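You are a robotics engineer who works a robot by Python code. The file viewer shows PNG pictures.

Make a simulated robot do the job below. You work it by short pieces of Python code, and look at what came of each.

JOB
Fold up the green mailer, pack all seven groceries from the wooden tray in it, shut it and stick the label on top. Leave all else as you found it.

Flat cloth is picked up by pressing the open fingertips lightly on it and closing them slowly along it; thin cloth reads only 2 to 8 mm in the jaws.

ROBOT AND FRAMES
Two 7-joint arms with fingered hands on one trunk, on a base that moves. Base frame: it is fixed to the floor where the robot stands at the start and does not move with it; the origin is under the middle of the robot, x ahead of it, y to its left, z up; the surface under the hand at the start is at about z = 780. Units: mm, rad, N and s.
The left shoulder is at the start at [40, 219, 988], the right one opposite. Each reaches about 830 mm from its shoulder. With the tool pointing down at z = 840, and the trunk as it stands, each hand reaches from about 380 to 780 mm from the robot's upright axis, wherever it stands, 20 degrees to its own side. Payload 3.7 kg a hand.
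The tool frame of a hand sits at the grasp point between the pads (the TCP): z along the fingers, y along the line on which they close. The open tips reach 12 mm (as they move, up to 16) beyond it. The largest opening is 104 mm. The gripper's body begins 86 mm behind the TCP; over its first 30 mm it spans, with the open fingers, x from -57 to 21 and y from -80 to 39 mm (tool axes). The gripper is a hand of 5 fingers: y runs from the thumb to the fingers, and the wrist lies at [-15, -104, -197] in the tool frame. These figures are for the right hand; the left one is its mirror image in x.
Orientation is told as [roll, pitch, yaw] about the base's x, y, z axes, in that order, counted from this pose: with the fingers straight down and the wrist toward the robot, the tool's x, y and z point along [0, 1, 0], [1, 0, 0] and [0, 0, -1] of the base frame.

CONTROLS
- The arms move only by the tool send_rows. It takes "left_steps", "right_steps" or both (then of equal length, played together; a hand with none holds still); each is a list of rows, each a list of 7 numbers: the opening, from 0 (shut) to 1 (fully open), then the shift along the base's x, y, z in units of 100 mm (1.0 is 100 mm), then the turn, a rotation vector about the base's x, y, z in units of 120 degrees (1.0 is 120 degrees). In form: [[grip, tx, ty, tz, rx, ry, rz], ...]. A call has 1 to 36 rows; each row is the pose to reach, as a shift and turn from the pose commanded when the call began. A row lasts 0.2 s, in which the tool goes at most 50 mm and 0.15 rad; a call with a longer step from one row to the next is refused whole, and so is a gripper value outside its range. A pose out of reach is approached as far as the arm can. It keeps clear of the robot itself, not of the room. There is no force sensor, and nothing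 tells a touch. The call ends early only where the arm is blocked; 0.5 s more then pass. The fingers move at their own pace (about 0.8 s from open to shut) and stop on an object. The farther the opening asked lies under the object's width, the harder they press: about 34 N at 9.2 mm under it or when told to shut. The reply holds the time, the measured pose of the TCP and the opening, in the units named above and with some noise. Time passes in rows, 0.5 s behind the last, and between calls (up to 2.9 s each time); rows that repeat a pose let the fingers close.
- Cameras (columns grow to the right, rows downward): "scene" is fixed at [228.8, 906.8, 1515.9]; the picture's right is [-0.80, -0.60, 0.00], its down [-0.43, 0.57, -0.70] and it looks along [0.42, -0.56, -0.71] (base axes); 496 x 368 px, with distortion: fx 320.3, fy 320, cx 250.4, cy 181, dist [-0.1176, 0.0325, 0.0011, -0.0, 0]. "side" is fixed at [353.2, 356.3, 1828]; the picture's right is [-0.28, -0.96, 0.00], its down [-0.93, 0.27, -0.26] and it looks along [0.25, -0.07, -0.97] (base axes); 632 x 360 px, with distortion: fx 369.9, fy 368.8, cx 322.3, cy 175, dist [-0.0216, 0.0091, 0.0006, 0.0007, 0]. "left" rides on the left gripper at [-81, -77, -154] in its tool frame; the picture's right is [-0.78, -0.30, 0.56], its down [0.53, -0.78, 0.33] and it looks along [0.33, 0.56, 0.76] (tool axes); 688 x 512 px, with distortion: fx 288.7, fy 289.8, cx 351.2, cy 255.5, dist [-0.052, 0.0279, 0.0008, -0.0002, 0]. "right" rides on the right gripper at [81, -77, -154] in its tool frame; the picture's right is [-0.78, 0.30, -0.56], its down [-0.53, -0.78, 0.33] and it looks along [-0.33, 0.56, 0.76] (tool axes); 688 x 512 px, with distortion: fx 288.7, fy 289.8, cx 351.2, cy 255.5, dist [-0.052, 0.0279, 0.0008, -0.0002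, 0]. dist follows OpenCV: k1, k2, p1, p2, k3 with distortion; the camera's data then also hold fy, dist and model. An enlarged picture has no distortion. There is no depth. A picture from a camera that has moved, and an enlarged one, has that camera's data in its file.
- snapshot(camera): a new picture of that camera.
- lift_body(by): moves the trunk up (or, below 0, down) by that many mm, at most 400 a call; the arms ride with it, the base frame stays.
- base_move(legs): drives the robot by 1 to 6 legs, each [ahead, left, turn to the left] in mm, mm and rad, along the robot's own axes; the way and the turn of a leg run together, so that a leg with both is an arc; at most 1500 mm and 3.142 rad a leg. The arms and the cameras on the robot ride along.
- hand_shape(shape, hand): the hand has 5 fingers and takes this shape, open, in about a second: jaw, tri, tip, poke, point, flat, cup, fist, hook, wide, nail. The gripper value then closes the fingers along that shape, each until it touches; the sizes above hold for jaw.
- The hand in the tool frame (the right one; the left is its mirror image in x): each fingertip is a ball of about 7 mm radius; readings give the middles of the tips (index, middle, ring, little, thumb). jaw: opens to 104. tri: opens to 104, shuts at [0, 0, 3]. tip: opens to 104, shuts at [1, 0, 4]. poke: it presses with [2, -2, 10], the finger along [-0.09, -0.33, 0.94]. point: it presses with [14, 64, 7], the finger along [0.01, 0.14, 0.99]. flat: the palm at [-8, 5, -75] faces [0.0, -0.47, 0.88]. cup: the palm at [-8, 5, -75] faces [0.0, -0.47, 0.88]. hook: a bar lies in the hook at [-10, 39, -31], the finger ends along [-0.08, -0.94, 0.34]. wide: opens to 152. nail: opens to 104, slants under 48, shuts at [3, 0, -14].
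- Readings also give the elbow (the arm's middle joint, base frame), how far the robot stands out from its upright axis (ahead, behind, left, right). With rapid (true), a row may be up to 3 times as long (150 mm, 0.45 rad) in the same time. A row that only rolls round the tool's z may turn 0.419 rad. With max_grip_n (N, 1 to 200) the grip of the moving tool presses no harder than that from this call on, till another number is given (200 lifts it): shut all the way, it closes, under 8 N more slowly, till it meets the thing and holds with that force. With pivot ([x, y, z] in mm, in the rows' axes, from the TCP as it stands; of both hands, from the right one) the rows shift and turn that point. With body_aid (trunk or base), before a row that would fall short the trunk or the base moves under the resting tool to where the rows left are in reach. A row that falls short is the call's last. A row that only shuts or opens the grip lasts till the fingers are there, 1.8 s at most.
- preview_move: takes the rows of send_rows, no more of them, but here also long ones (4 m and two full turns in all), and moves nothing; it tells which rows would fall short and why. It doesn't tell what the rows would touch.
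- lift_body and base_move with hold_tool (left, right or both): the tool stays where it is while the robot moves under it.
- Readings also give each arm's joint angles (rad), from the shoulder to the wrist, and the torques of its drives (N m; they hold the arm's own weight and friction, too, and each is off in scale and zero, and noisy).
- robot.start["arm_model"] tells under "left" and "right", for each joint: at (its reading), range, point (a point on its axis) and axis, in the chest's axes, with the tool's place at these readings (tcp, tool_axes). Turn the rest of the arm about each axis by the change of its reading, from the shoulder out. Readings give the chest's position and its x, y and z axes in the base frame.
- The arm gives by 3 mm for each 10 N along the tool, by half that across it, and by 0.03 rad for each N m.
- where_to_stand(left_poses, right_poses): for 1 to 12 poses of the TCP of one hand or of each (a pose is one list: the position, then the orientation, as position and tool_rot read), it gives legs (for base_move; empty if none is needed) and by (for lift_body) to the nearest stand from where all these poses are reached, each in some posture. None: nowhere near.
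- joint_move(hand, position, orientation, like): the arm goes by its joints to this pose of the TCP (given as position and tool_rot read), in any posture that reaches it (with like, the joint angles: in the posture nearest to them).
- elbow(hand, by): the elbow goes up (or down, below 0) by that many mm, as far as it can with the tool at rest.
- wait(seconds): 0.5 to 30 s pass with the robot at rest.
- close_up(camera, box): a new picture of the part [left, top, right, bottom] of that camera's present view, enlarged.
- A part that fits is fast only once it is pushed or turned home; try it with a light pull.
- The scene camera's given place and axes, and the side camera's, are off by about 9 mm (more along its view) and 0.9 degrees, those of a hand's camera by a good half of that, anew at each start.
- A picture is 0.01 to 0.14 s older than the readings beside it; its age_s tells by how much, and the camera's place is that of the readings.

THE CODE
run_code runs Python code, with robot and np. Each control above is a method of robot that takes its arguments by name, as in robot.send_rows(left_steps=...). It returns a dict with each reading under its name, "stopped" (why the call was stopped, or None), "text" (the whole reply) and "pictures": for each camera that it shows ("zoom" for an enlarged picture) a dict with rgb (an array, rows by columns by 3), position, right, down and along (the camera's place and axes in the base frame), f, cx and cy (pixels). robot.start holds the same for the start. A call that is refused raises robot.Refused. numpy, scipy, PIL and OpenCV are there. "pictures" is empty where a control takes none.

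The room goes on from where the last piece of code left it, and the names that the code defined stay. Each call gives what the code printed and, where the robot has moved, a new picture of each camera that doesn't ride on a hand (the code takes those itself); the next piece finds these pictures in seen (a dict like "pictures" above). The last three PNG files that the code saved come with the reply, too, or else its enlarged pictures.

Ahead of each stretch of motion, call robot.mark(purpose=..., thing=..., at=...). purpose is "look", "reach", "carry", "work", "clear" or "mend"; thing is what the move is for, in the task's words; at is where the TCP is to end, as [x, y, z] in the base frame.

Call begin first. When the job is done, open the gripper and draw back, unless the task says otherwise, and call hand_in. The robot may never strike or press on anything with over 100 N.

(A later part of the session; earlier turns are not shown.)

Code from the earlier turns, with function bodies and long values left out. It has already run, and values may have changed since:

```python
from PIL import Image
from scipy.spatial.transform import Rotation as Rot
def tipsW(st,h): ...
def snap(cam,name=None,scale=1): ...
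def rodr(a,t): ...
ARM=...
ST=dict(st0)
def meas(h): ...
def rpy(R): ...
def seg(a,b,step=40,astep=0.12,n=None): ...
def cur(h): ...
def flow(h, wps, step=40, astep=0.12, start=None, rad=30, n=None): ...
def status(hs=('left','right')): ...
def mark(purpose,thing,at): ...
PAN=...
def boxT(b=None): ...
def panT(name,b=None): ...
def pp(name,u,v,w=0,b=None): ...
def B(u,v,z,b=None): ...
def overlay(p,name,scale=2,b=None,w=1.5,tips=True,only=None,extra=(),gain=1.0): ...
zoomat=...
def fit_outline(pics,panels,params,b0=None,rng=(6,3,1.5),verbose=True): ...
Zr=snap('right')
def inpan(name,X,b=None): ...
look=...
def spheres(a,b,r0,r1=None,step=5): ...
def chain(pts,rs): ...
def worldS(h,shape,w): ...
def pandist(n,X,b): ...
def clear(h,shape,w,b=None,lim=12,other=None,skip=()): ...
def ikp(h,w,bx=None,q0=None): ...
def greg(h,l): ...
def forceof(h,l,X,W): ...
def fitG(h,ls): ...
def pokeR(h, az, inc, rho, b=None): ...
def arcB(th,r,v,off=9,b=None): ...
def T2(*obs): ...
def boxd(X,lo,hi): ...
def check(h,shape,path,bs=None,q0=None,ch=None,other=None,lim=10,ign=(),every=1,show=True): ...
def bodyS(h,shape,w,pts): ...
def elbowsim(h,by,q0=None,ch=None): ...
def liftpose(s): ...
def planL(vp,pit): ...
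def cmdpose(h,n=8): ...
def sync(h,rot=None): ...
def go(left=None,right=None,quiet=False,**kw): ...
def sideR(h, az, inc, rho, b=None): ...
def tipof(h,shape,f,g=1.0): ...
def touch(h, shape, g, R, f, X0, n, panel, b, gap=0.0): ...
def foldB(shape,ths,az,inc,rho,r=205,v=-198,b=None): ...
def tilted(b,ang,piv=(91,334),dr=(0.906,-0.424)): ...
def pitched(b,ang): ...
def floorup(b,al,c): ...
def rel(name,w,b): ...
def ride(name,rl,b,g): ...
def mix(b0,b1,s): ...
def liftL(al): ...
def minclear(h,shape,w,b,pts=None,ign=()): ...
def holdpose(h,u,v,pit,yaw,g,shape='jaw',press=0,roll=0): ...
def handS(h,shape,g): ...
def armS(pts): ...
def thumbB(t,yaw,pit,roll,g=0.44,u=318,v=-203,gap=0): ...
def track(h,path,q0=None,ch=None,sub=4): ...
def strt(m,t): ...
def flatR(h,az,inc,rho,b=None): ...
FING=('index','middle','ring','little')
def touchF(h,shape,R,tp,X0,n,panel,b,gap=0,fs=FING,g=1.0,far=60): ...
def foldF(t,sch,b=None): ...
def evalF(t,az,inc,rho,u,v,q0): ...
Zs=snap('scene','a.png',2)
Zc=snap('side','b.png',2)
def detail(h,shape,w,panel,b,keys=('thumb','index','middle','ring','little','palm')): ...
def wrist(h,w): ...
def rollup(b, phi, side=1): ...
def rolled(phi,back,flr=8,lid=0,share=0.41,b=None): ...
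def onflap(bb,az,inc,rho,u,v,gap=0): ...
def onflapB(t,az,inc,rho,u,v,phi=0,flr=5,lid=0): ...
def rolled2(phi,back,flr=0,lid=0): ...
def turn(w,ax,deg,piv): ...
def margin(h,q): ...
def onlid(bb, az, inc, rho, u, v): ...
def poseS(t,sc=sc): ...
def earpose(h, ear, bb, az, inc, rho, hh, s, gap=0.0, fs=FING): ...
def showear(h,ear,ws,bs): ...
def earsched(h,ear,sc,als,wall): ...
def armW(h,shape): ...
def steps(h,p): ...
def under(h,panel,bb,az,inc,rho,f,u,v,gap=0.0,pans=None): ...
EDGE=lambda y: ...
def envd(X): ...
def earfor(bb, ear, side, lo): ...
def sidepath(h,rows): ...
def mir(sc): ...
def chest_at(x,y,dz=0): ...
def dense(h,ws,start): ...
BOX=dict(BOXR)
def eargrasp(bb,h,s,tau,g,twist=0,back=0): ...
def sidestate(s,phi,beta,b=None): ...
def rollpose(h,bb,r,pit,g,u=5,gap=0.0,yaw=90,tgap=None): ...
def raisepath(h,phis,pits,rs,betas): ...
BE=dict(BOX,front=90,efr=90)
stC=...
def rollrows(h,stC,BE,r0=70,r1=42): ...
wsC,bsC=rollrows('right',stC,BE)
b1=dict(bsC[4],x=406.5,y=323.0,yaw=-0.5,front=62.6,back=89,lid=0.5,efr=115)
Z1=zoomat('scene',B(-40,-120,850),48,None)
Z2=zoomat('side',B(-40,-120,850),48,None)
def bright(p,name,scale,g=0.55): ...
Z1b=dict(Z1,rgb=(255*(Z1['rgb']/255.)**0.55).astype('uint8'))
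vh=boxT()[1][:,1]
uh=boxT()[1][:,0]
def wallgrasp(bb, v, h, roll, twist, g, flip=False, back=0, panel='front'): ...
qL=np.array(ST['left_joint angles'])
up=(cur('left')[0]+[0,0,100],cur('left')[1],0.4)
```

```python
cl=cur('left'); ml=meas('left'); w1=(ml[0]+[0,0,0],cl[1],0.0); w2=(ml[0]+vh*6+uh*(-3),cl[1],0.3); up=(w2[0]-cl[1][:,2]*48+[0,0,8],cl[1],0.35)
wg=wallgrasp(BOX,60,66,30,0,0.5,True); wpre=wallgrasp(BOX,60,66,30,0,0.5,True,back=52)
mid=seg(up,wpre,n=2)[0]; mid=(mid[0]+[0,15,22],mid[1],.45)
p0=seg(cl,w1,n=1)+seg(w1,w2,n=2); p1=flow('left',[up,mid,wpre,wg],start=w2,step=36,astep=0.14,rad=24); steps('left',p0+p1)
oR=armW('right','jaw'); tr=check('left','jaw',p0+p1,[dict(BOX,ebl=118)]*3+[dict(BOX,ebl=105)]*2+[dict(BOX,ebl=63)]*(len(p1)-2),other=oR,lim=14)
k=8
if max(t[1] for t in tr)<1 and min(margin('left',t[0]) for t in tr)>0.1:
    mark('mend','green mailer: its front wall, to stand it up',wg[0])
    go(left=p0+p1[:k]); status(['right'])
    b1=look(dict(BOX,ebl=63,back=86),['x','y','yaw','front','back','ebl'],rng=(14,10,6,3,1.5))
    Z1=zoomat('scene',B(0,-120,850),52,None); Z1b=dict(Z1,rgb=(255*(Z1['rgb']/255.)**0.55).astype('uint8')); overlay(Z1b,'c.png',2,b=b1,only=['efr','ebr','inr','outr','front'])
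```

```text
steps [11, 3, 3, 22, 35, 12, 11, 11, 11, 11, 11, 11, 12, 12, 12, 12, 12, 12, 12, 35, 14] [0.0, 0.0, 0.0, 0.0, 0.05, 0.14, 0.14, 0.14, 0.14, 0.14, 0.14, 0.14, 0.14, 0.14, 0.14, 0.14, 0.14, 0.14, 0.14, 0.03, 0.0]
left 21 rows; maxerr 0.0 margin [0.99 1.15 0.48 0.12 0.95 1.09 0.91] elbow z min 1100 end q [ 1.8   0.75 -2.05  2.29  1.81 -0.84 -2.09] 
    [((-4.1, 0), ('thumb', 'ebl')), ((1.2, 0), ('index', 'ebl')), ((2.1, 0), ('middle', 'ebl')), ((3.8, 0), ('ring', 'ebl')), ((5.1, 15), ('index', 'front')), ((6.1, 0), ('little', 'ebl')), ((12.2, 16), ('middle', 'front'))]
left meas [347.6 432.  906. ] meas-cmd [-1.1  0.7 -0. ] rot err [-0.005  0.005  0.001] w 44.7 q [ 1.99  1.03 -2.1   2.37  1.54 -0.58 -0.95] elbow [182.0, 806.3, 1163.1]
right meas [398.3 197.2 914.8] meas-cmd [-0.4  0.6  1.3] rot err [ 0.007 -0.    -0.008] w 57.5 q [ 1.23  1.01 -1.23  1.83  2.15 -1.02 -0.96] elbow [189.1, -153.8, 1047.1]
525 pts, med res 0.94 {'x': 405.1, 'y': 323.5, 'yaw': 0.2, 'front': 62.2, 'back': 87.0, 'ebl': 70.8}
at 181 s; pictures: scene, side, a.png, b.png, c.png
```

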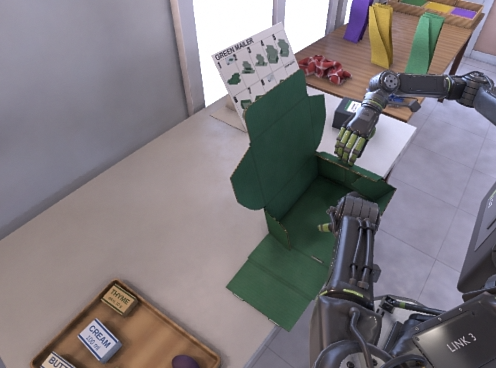

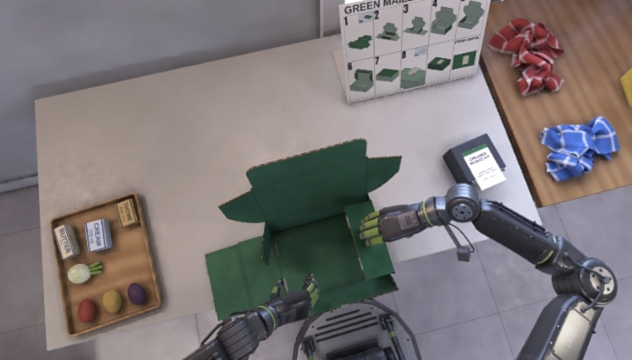

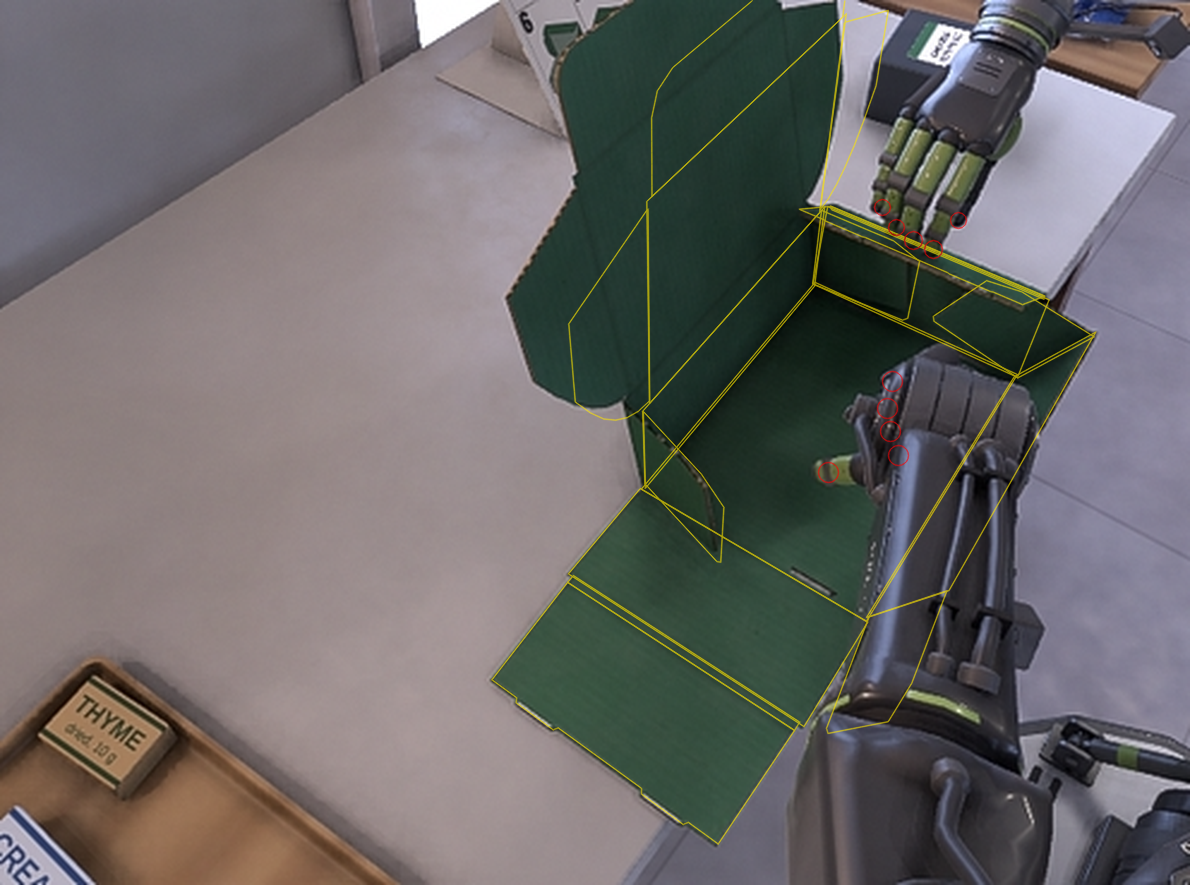

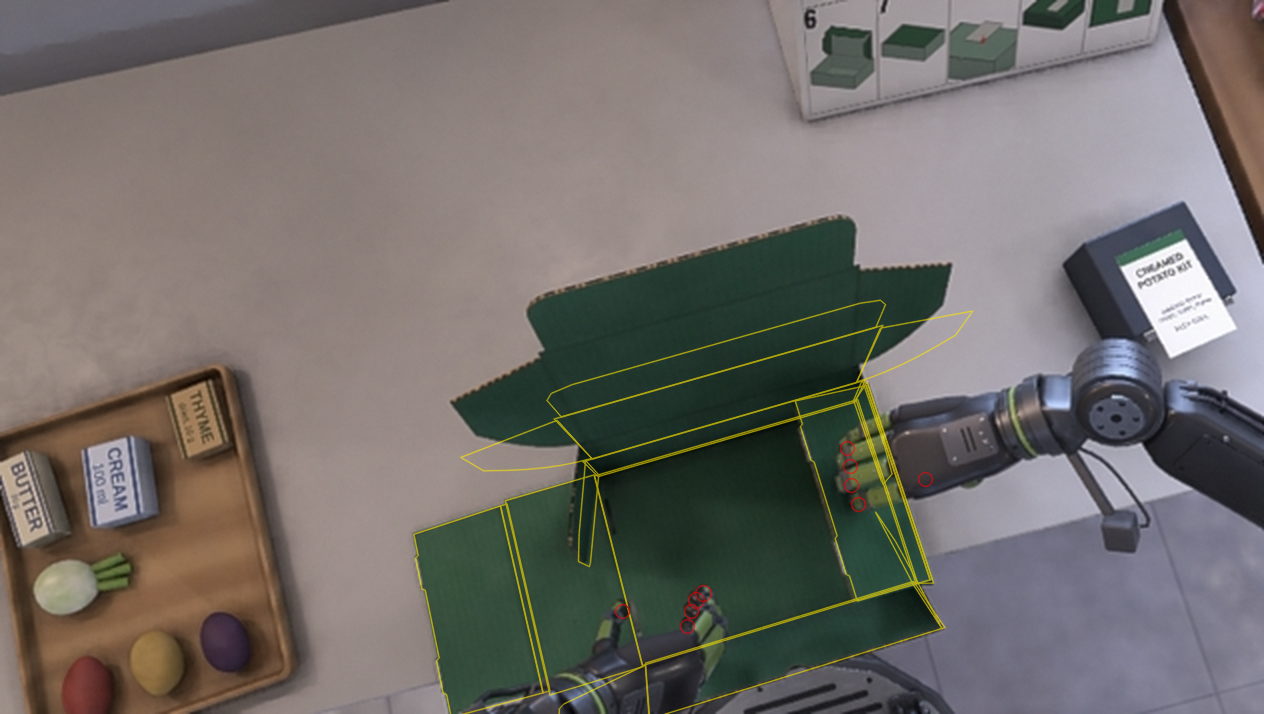

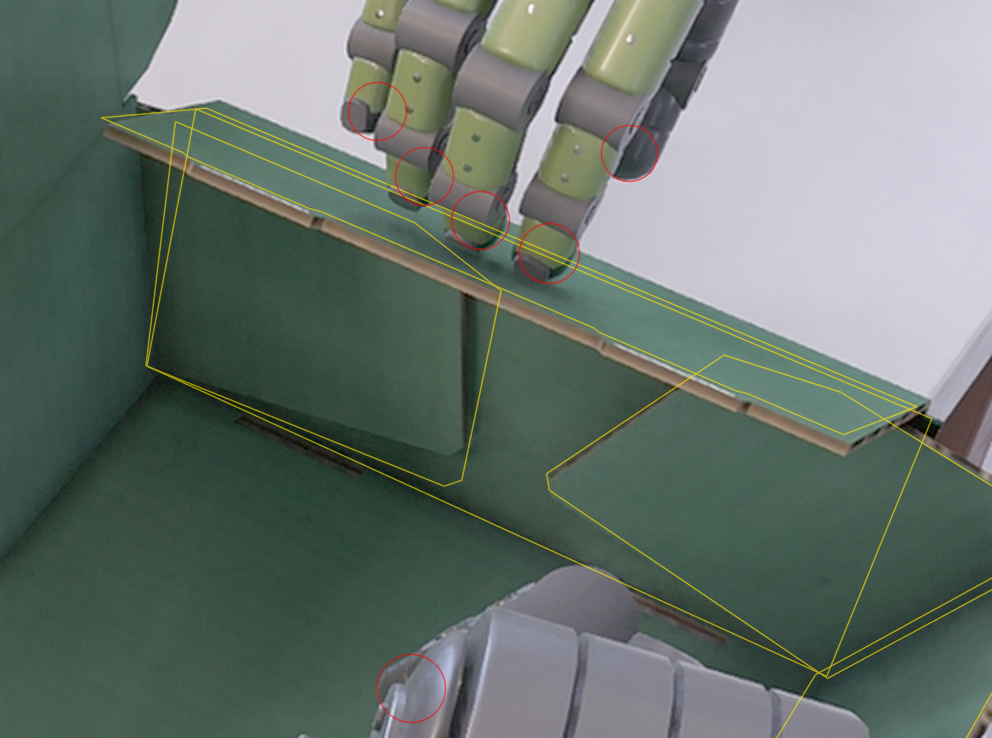

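```python
b1=fit_outline([Zs,Zc,Zr],[p for p in PAN if p not in('efr','ebr')],['x','y','yaw','front','back','lid','ebl','outr','inr'],dict(b1,back=74,ebl=63,outr=92),rng=(10,6,3,1.5))
overlay(Z1b,'c.png',2,b=dict(b1,ebr=100),only=['efr','ebr','inr','outr','front','back'])
BOX.update({k:b1[k] for k in('x','y','yaw','front','back','lid')}); BOX.update(ebl=63,ebr=100,outr=91.5); vh=boxT()[1][:,1]; uh=boxT()[1][:,0]
wg=wallgrasp(BOX,60,66,30,0,0.5,True); wpre=wallgrasp(BOX,60,66,30,0,0.5,True,back=54)
mid=seg(cur('left'),wpre,n=2)[0]; mid=(mid[0]+[0,0,14],mid[1],.5)
p1=flow('left',[mid,wpre,wg],step=36,astep=0.14,rad=20); steps('left',p1)
tr=check('left','jaw',p1,BOX,other=armW('right','jaw'),lim=14)
if max(t[1] for t in tr)<1 and min(margin('left',t[0]) for t in tr)>0.08:
    go(left=p1)
    b2=look(dict(BOX),['x','y','yaw','front','back'],rng=(6,3,1.5)); print([inpan('front',x,b2).round().tolist() for x in tipsW(ST,'left')])
```

```text
678 pts, med res 0.63 {'x': 404.9, 'y': 324.4, 'yaw': 0.1, 'front': 62.5, 'back': 77.0, 'lid': -0.8, 'ebl': 69.4, 'outr': 89.1, 'inr': -194.2}
steps [7, 11, 11, 11, 11, 12, 13, 13, 15, 34, 14] [0.08, 0.13, 0.13, 0.13, 0.13, 0.13, 0.13, 0.13, 0.13, 0.01, 0.0]
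left 11 rows; maxerr 0.0 margin [0.97 1.15 0.47 0.1  0.94 1.1  0.93] elbow z min 1152 end q [ 1.81  0.75 -2.06  2.31  1.8  -0.83 -2.06] 
    [((12.3, 6), ('index', 'front'))]
left meas [275.2 386.6 840.6] meas-cmd [-1.1  1.  -1.4] rot err [-0.     0.006 -0.002] w 50.5 q [ 1.82  0.74 -2.06  2.31  1.81 -0.82 -2.05] elbow [255.9, 745.0, 1153.0]
728 pts, med res 0.91 {'x': 405.1, 'y': 323.4, 'yaw': 0.2, 'front': 62.0, 'back': 77.0}
[[-160.0, 68.0, -34.0], [-167.0, 52.0, -35.0], [-179.0, 39.0, -34.0], [-197.0, 32.0, -35.0], [-161.0, 62.0, 32.0]]
at 183 s; pictures: scene, side, c.png, a.png, b.png
```

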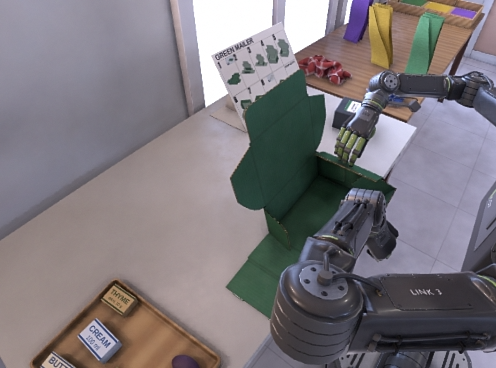

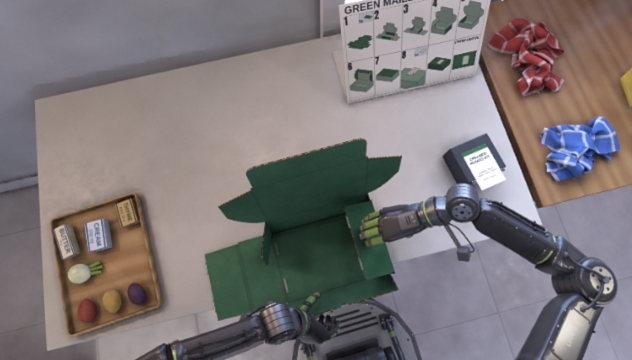

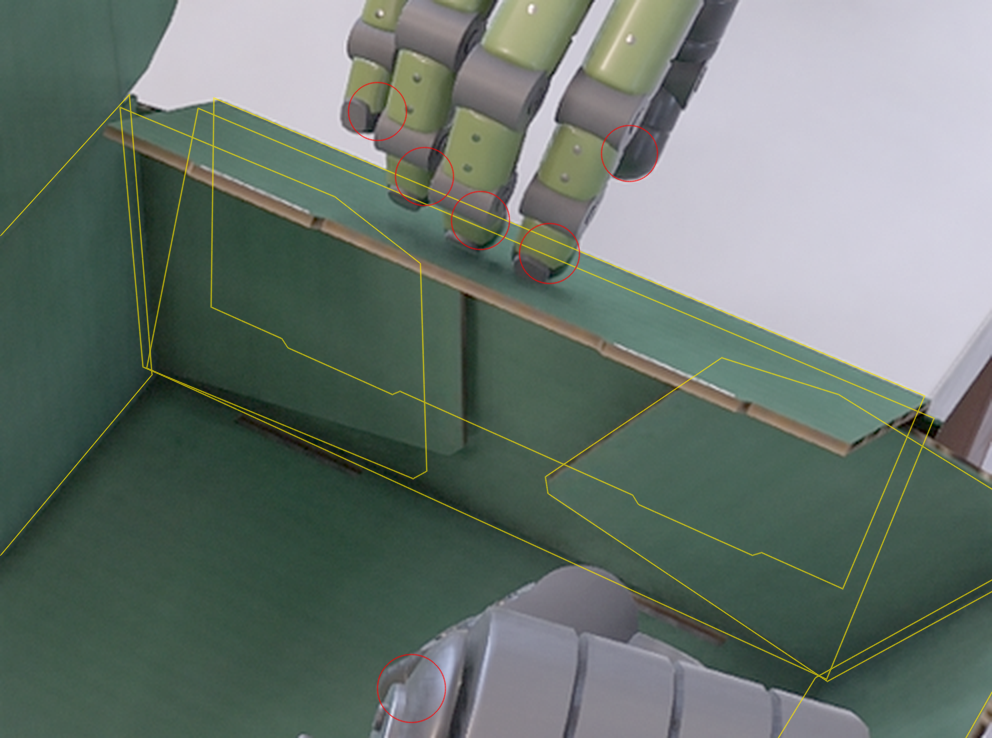

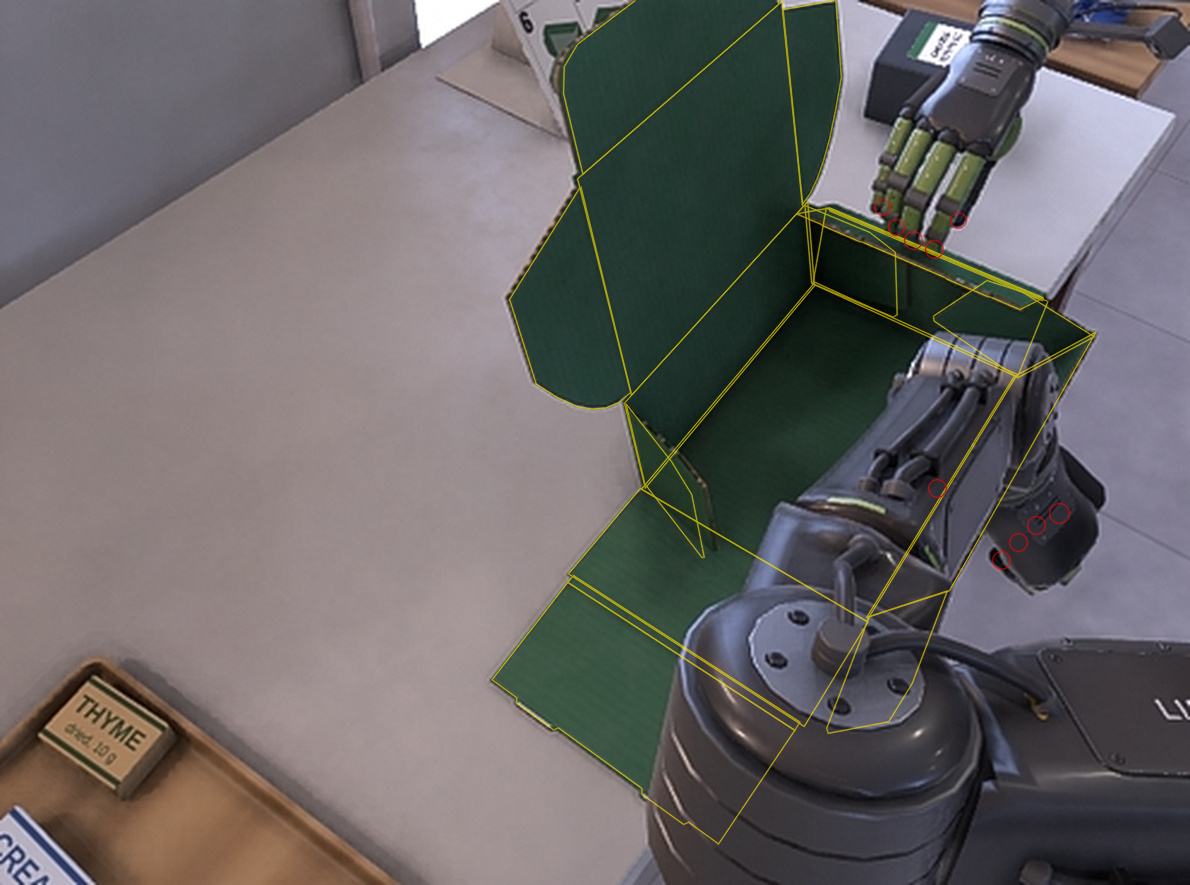

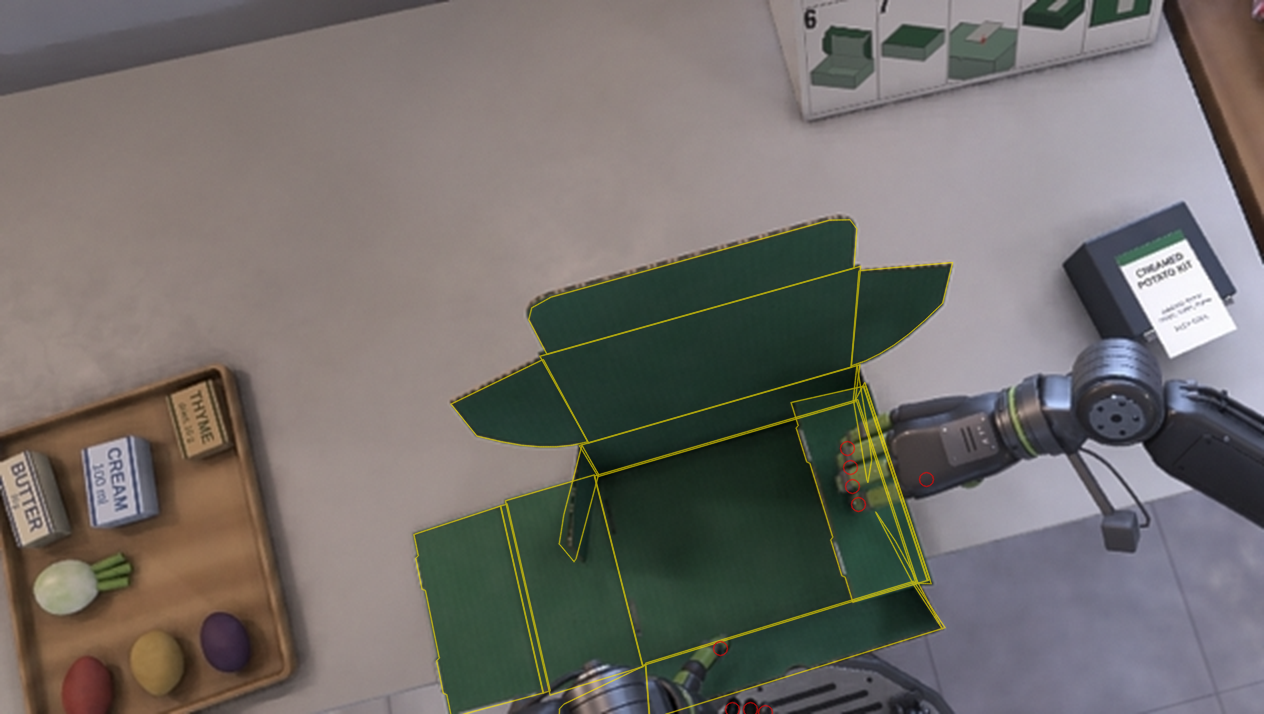

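```python
import inspect
status()
```

```text
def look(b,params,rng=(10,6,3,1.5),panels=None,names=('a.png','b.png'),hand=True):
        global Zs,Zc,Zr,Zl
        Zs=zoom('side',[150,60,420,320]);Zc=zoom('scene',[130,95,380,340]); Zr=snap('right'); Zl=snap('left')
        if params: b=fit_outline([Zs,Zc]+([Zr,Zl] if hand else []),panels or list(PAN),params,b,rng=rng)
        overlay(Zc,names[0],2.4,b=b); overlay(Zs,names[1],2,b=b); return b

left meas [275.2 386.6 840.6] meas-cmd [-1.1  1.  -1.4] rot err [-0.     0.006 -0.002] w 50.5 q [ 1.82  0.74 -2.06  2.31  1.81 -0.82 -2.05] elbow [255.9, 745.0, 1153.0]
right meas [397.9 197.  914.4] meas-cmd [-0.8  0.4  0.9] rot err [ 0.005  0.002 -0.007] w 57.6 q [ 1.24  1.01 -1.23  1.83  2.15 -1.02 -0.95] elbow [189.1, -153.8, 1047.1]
at 183 s; pictures: none, as the robot has not moved
```

```python
Zs=zoomat('side',B(20,0,40),300,'a.png',2)
Zc=zoomat('scene',B(20,0,40),260,'b.png',2)
Zl=snap('left'); bright(Zl,'c.png',2)
```

```text
at 183 s; pictures: a.png, b.png, c.png
```

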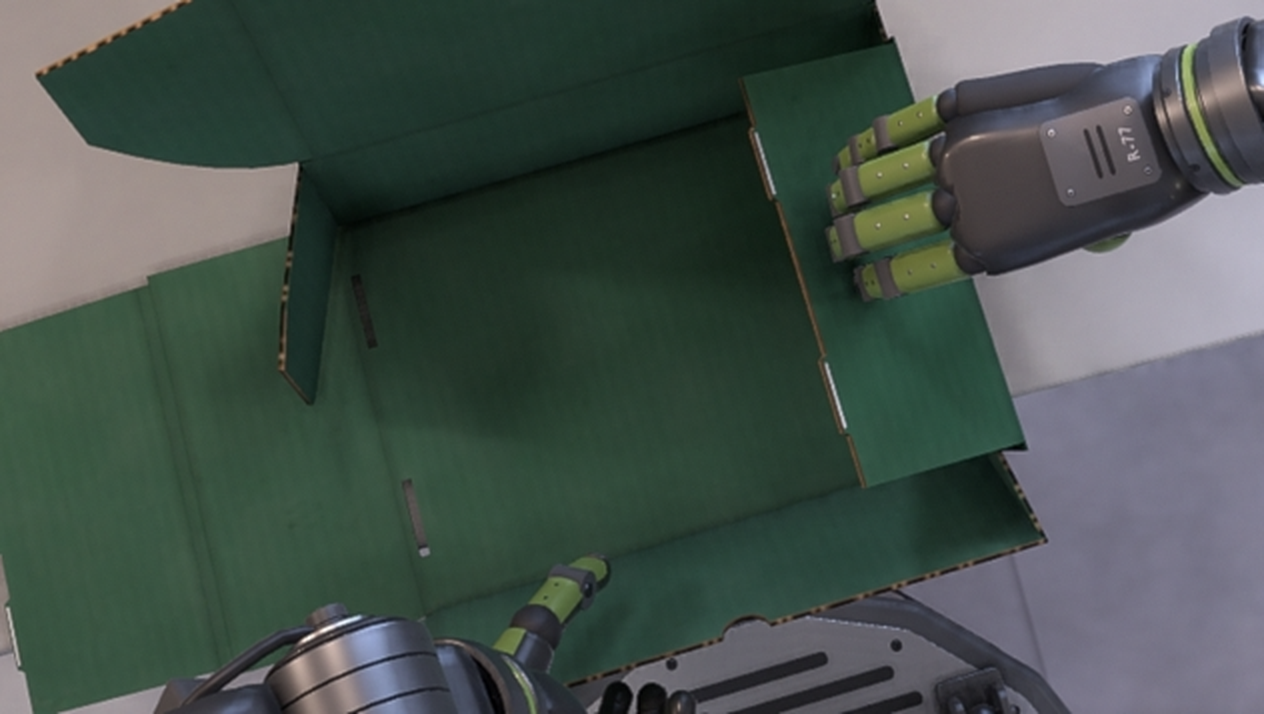

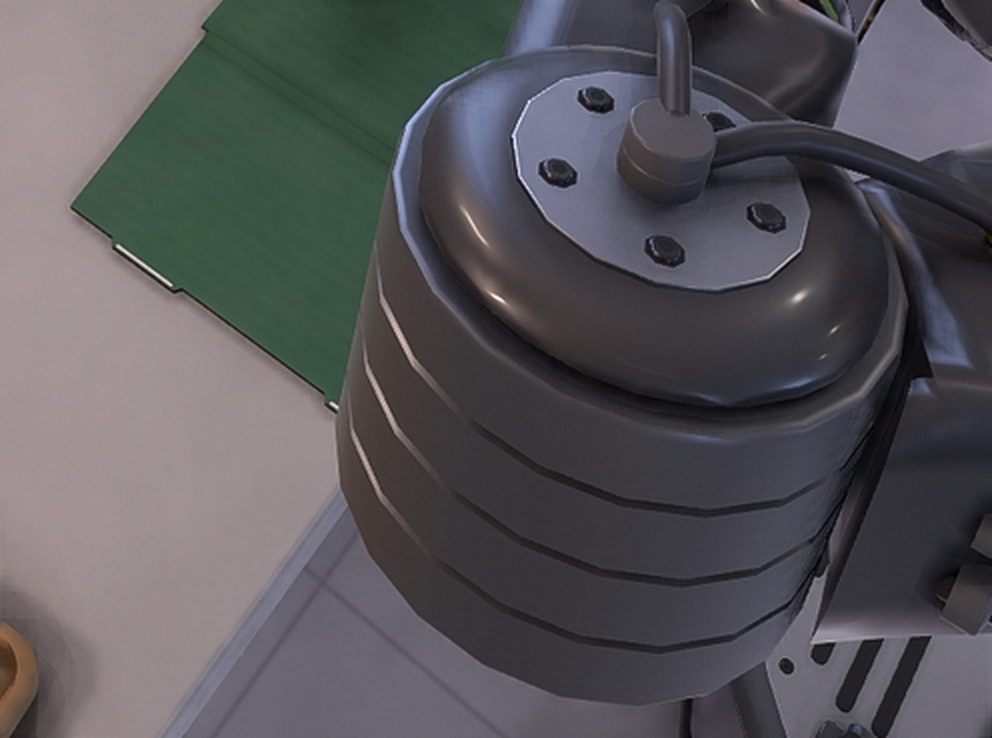

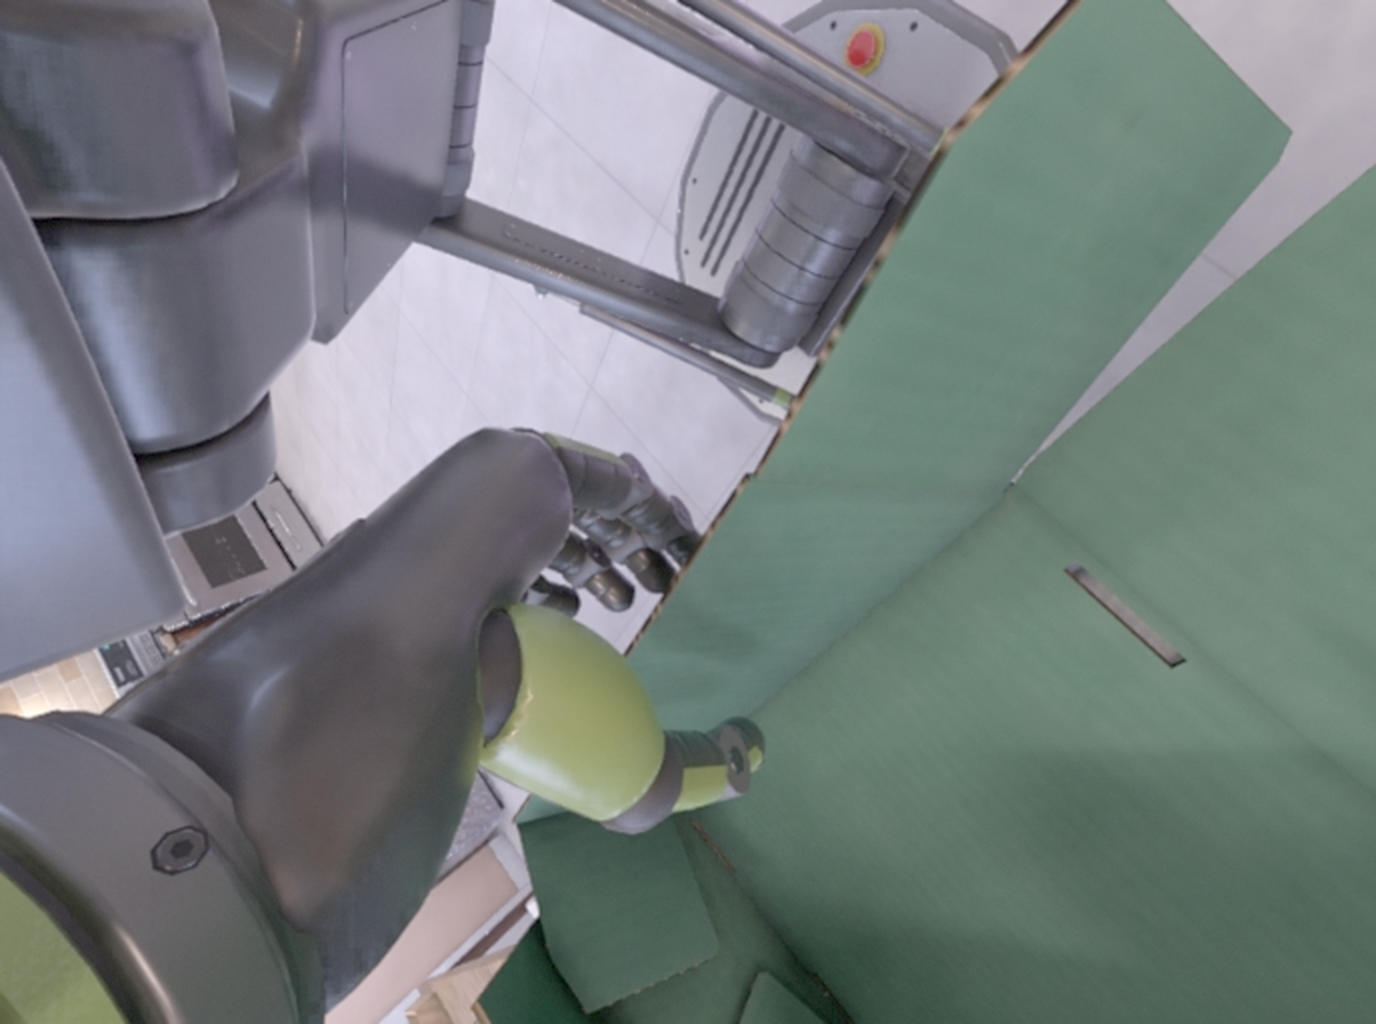

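```python
w0=wallgrasp(BOX,60,66,30,0,0.5,True); print(w0[0],cur('left')[0], Rot.from_matrix(w0[1]@cur('left')[1].T).as_rotvec())
angs=[62.5,62.5,62.5,66,72,78,84,88,90.5]
gs=[0.25,0.05,0,0,0,0,0,0,0]
bsL=[dict(BOX,front=a) for a in angs]
pL=[wallgrasp(bb,60,66,30,0,g,True) for bb,g in zip(bsL,gs)]
oth=worldS('right','jaw',cur('right'))
tr=check('left','jaw',pL,bsL,other=oth,ign=('front',))
print(steps('left',pL))
print(pL[-1][0], rpy(pL[-1][1]))
print(detail('left','jaw',pL[-1],'front',bsL[-1]))
```

```text
[276.30180894 385.59679774 842.0258342 ] [276.30180894 385.59679774 842.0258342 ] [ 1.40765590e-16  1.27881658e-16 -1.91180984e-16]
left 9 rows; maxerr 0.0 margin [1.15 1.05 0.51 0.21 0.44 0.75 0.55] elbow z min 1115 end q [ 1.65  0.65 -1.91  1.8   2.42 -1.25 -2.45] 
    []
steps [0, 0, 0, 4, 7, 7, 7, 5, 3] [0.0, 0.0, 0.0, 0.06, 0.1, 0.1, 0.1, 0.07, 0.04]
None
[308.61648964 385.6728178  849.79546421] [ 0.52359878 -0.00872665 -3.13924016]
[('thumb', np.float64(-1.1), 18, 19, [-163.0, 60.0, 8.0]), ('index', np.float64(-1.5), 19, 20, [-159.0, 65.0, -7.0]), ('middle', np.float64(-1.5), 20, 21, [-167.0, 50.0, -7.0]), ('ring', np.float64(-0.5), 18, 19, [-179.0, 38.0, -8.0]), ('little', np.float64(4.1), 14, 15, [-197.0, 31.0, -10.0]), ('palm', np.float64(35.1), 0, 40, [-236.0, 111.0, -22.0])]
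at 183 s; pictures: none, as the robot has not moved
```

```python
mark('work','green mailer front wall',pL[-1][0])
go(left=pL)
BOX['front']=90.5
Zs=zoomat('side',B(20,0,40),300,'a.png',2)
Zl=snap('left'); bright(Zl,'c.png',2)
Zr=snap('right'); bright(Zr,'b.png',2)
status()
```

```text
left meas [308.6 386.4 851.2] meas-cmd [-0.   0.7  1.4] rot err [-0.001  0.007 -0.005] w 2.3 q [ 1.64  0.64 -1.9   1.8   2.42 -1.26 -2.44] elbow [278.6, 721.5, 1113.3]
left meas [308.6 386.4 851.2] meas-cmd [-0.   0.7  1.4] rot err [-0.001  0.007 -0.005] w 2.3 q [ 1.64  0.64 -1.9   1.8   2.42 -1.26 -2.44] elbow [278.6, 721.5, 1113.3]
right meas [399.4 197.  914. ] meas-cmd [0.7 0.4 0.5] rot err [ 0.005  0.002 -0.007] w 57.2 q [ 1.23  1.01 -1.23  1.83  2.14 -1.02 -0.96] elbow [191.0, -152.9, 1050.0]
at 187 s; pictures: scene, side, a.png, c.png, b.png
```

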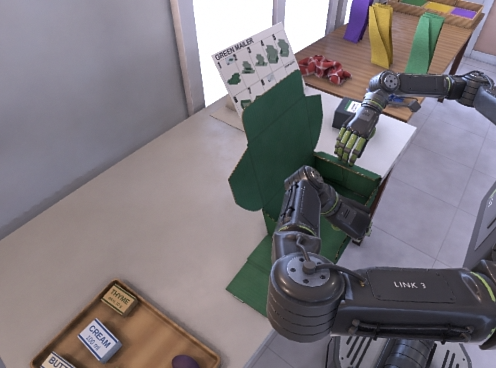

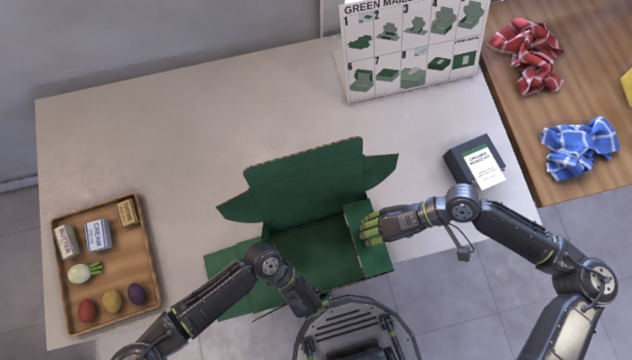

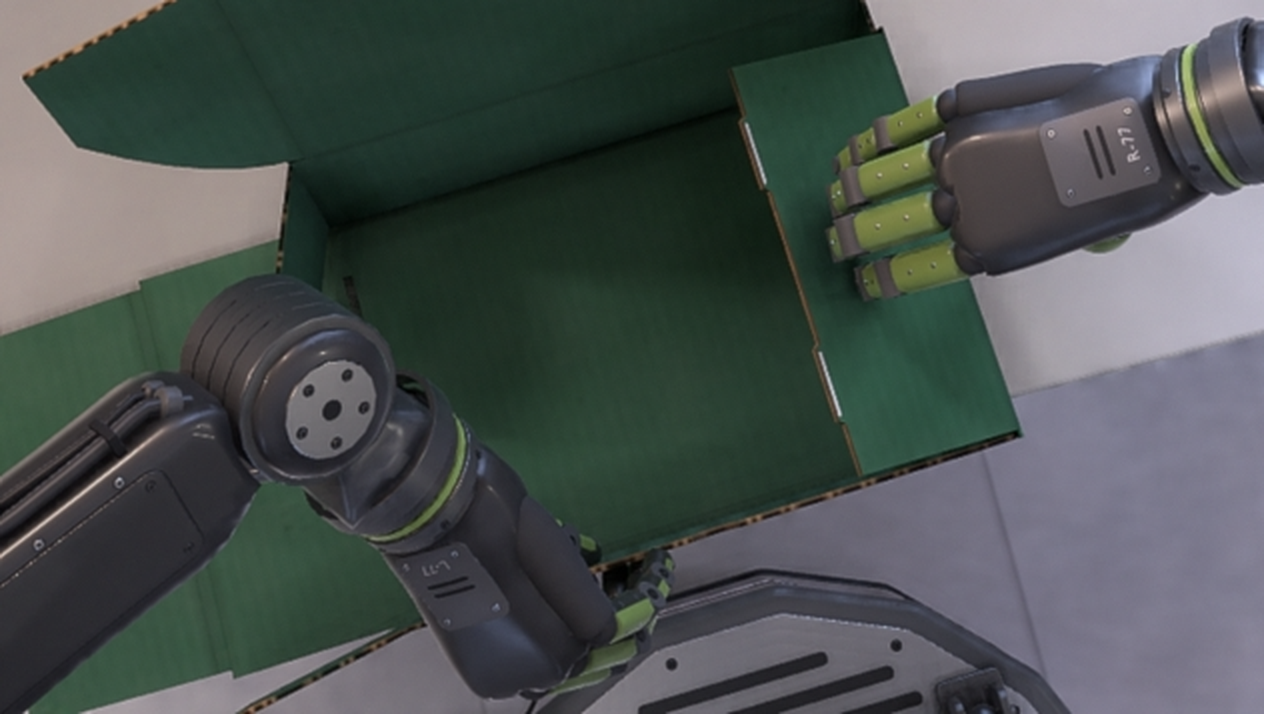

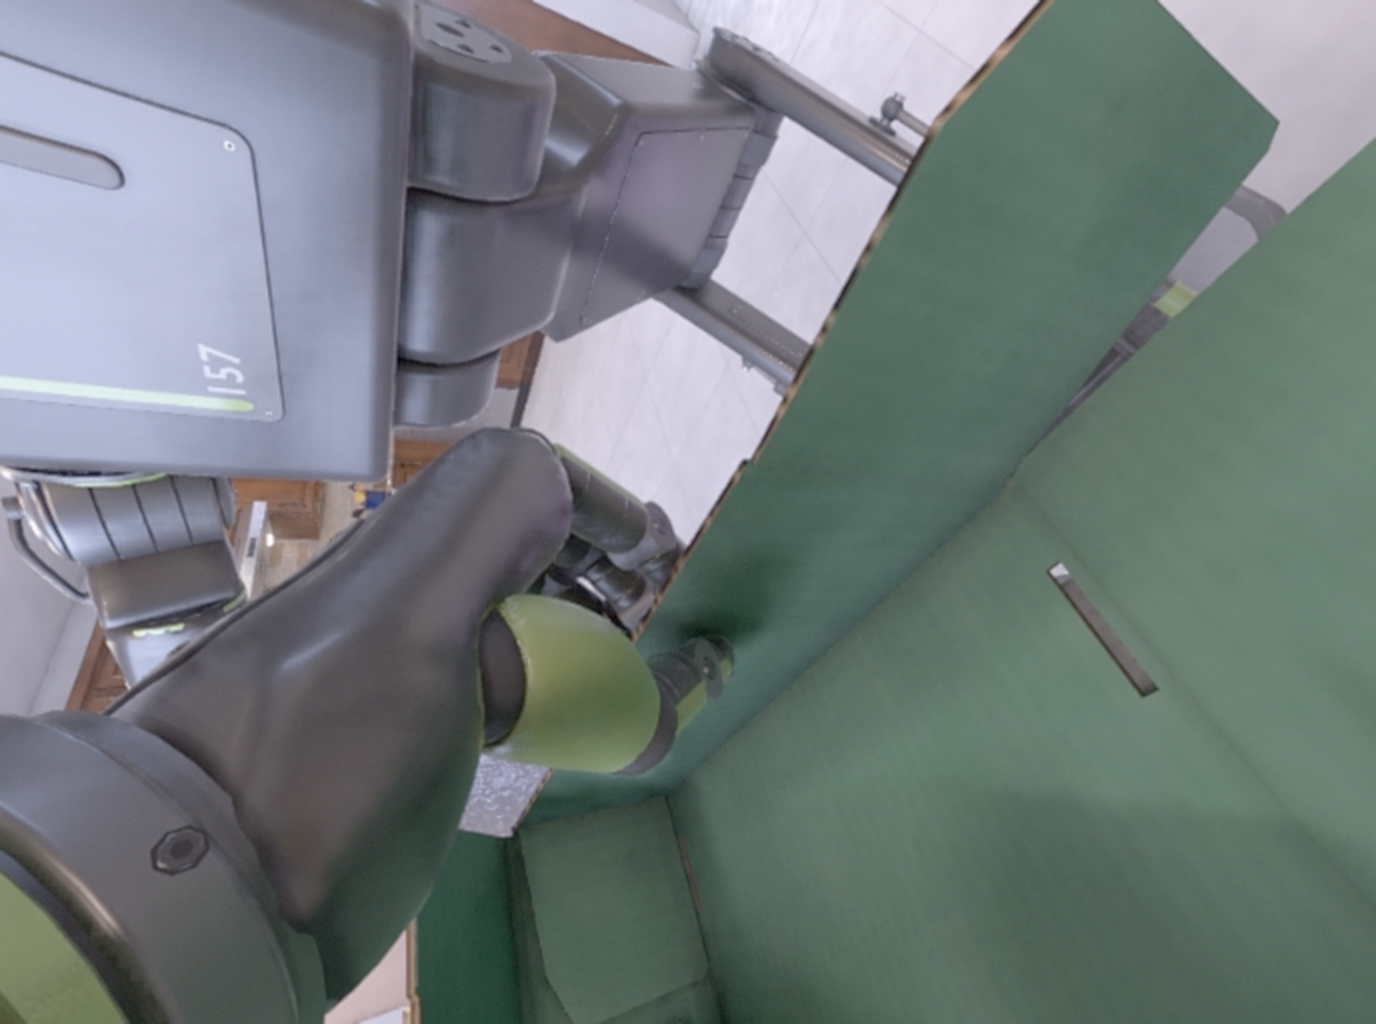

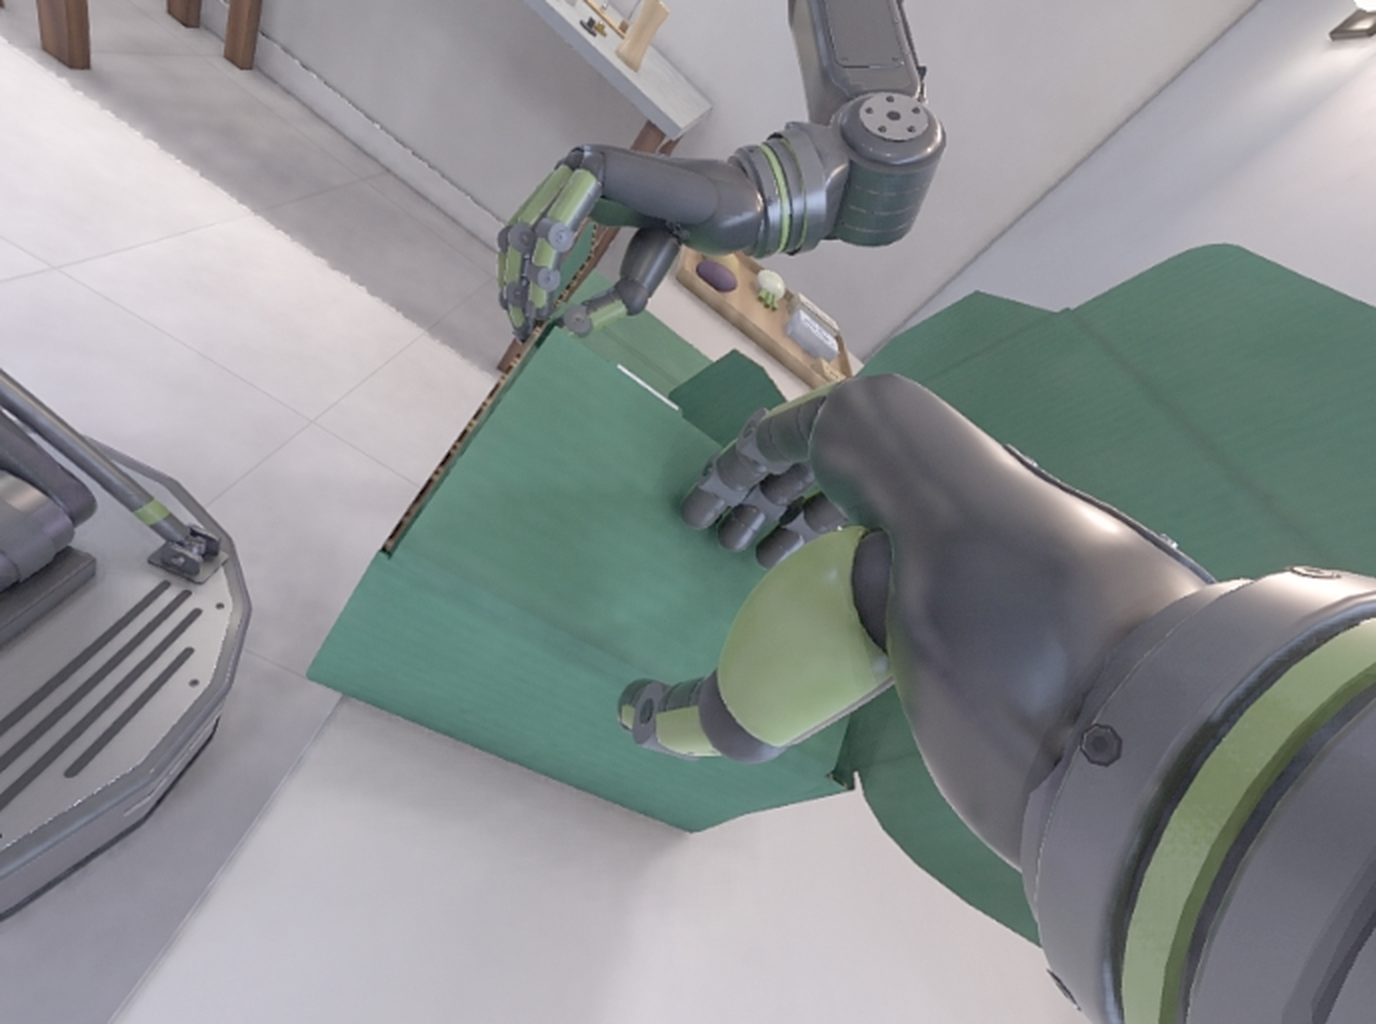

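```python
b=look(dict(BOX),['x','y','yaw','front','back','lid'],rng=(8,5,3,1.5))
print({k:round(v,1) for k,v in b.items()})
overlay(Zl,'c.png',2,b=b)
```

```text
740 pts, med res 1.0 {'x': 406.9, 'y': 326.0, 'yaw': 1.0, 'front': 90.2, 'back': 75.5, 'lid': 0.6}
{'x': 406.9, 'y': 326.0, 'yaw': 1.0, 'z': 781.2, 'efl': -9.6, 'efr': 103, 'front': 90.2, 'back': 75.5, 'lid': 0.6, 'flr': 0, 'ebr': 100, 'outr': 91.5, 'inr': 28, 'spr': 28, 'ebl': 63}
at 187 s; pictures: a.png, b.png, c.png
```

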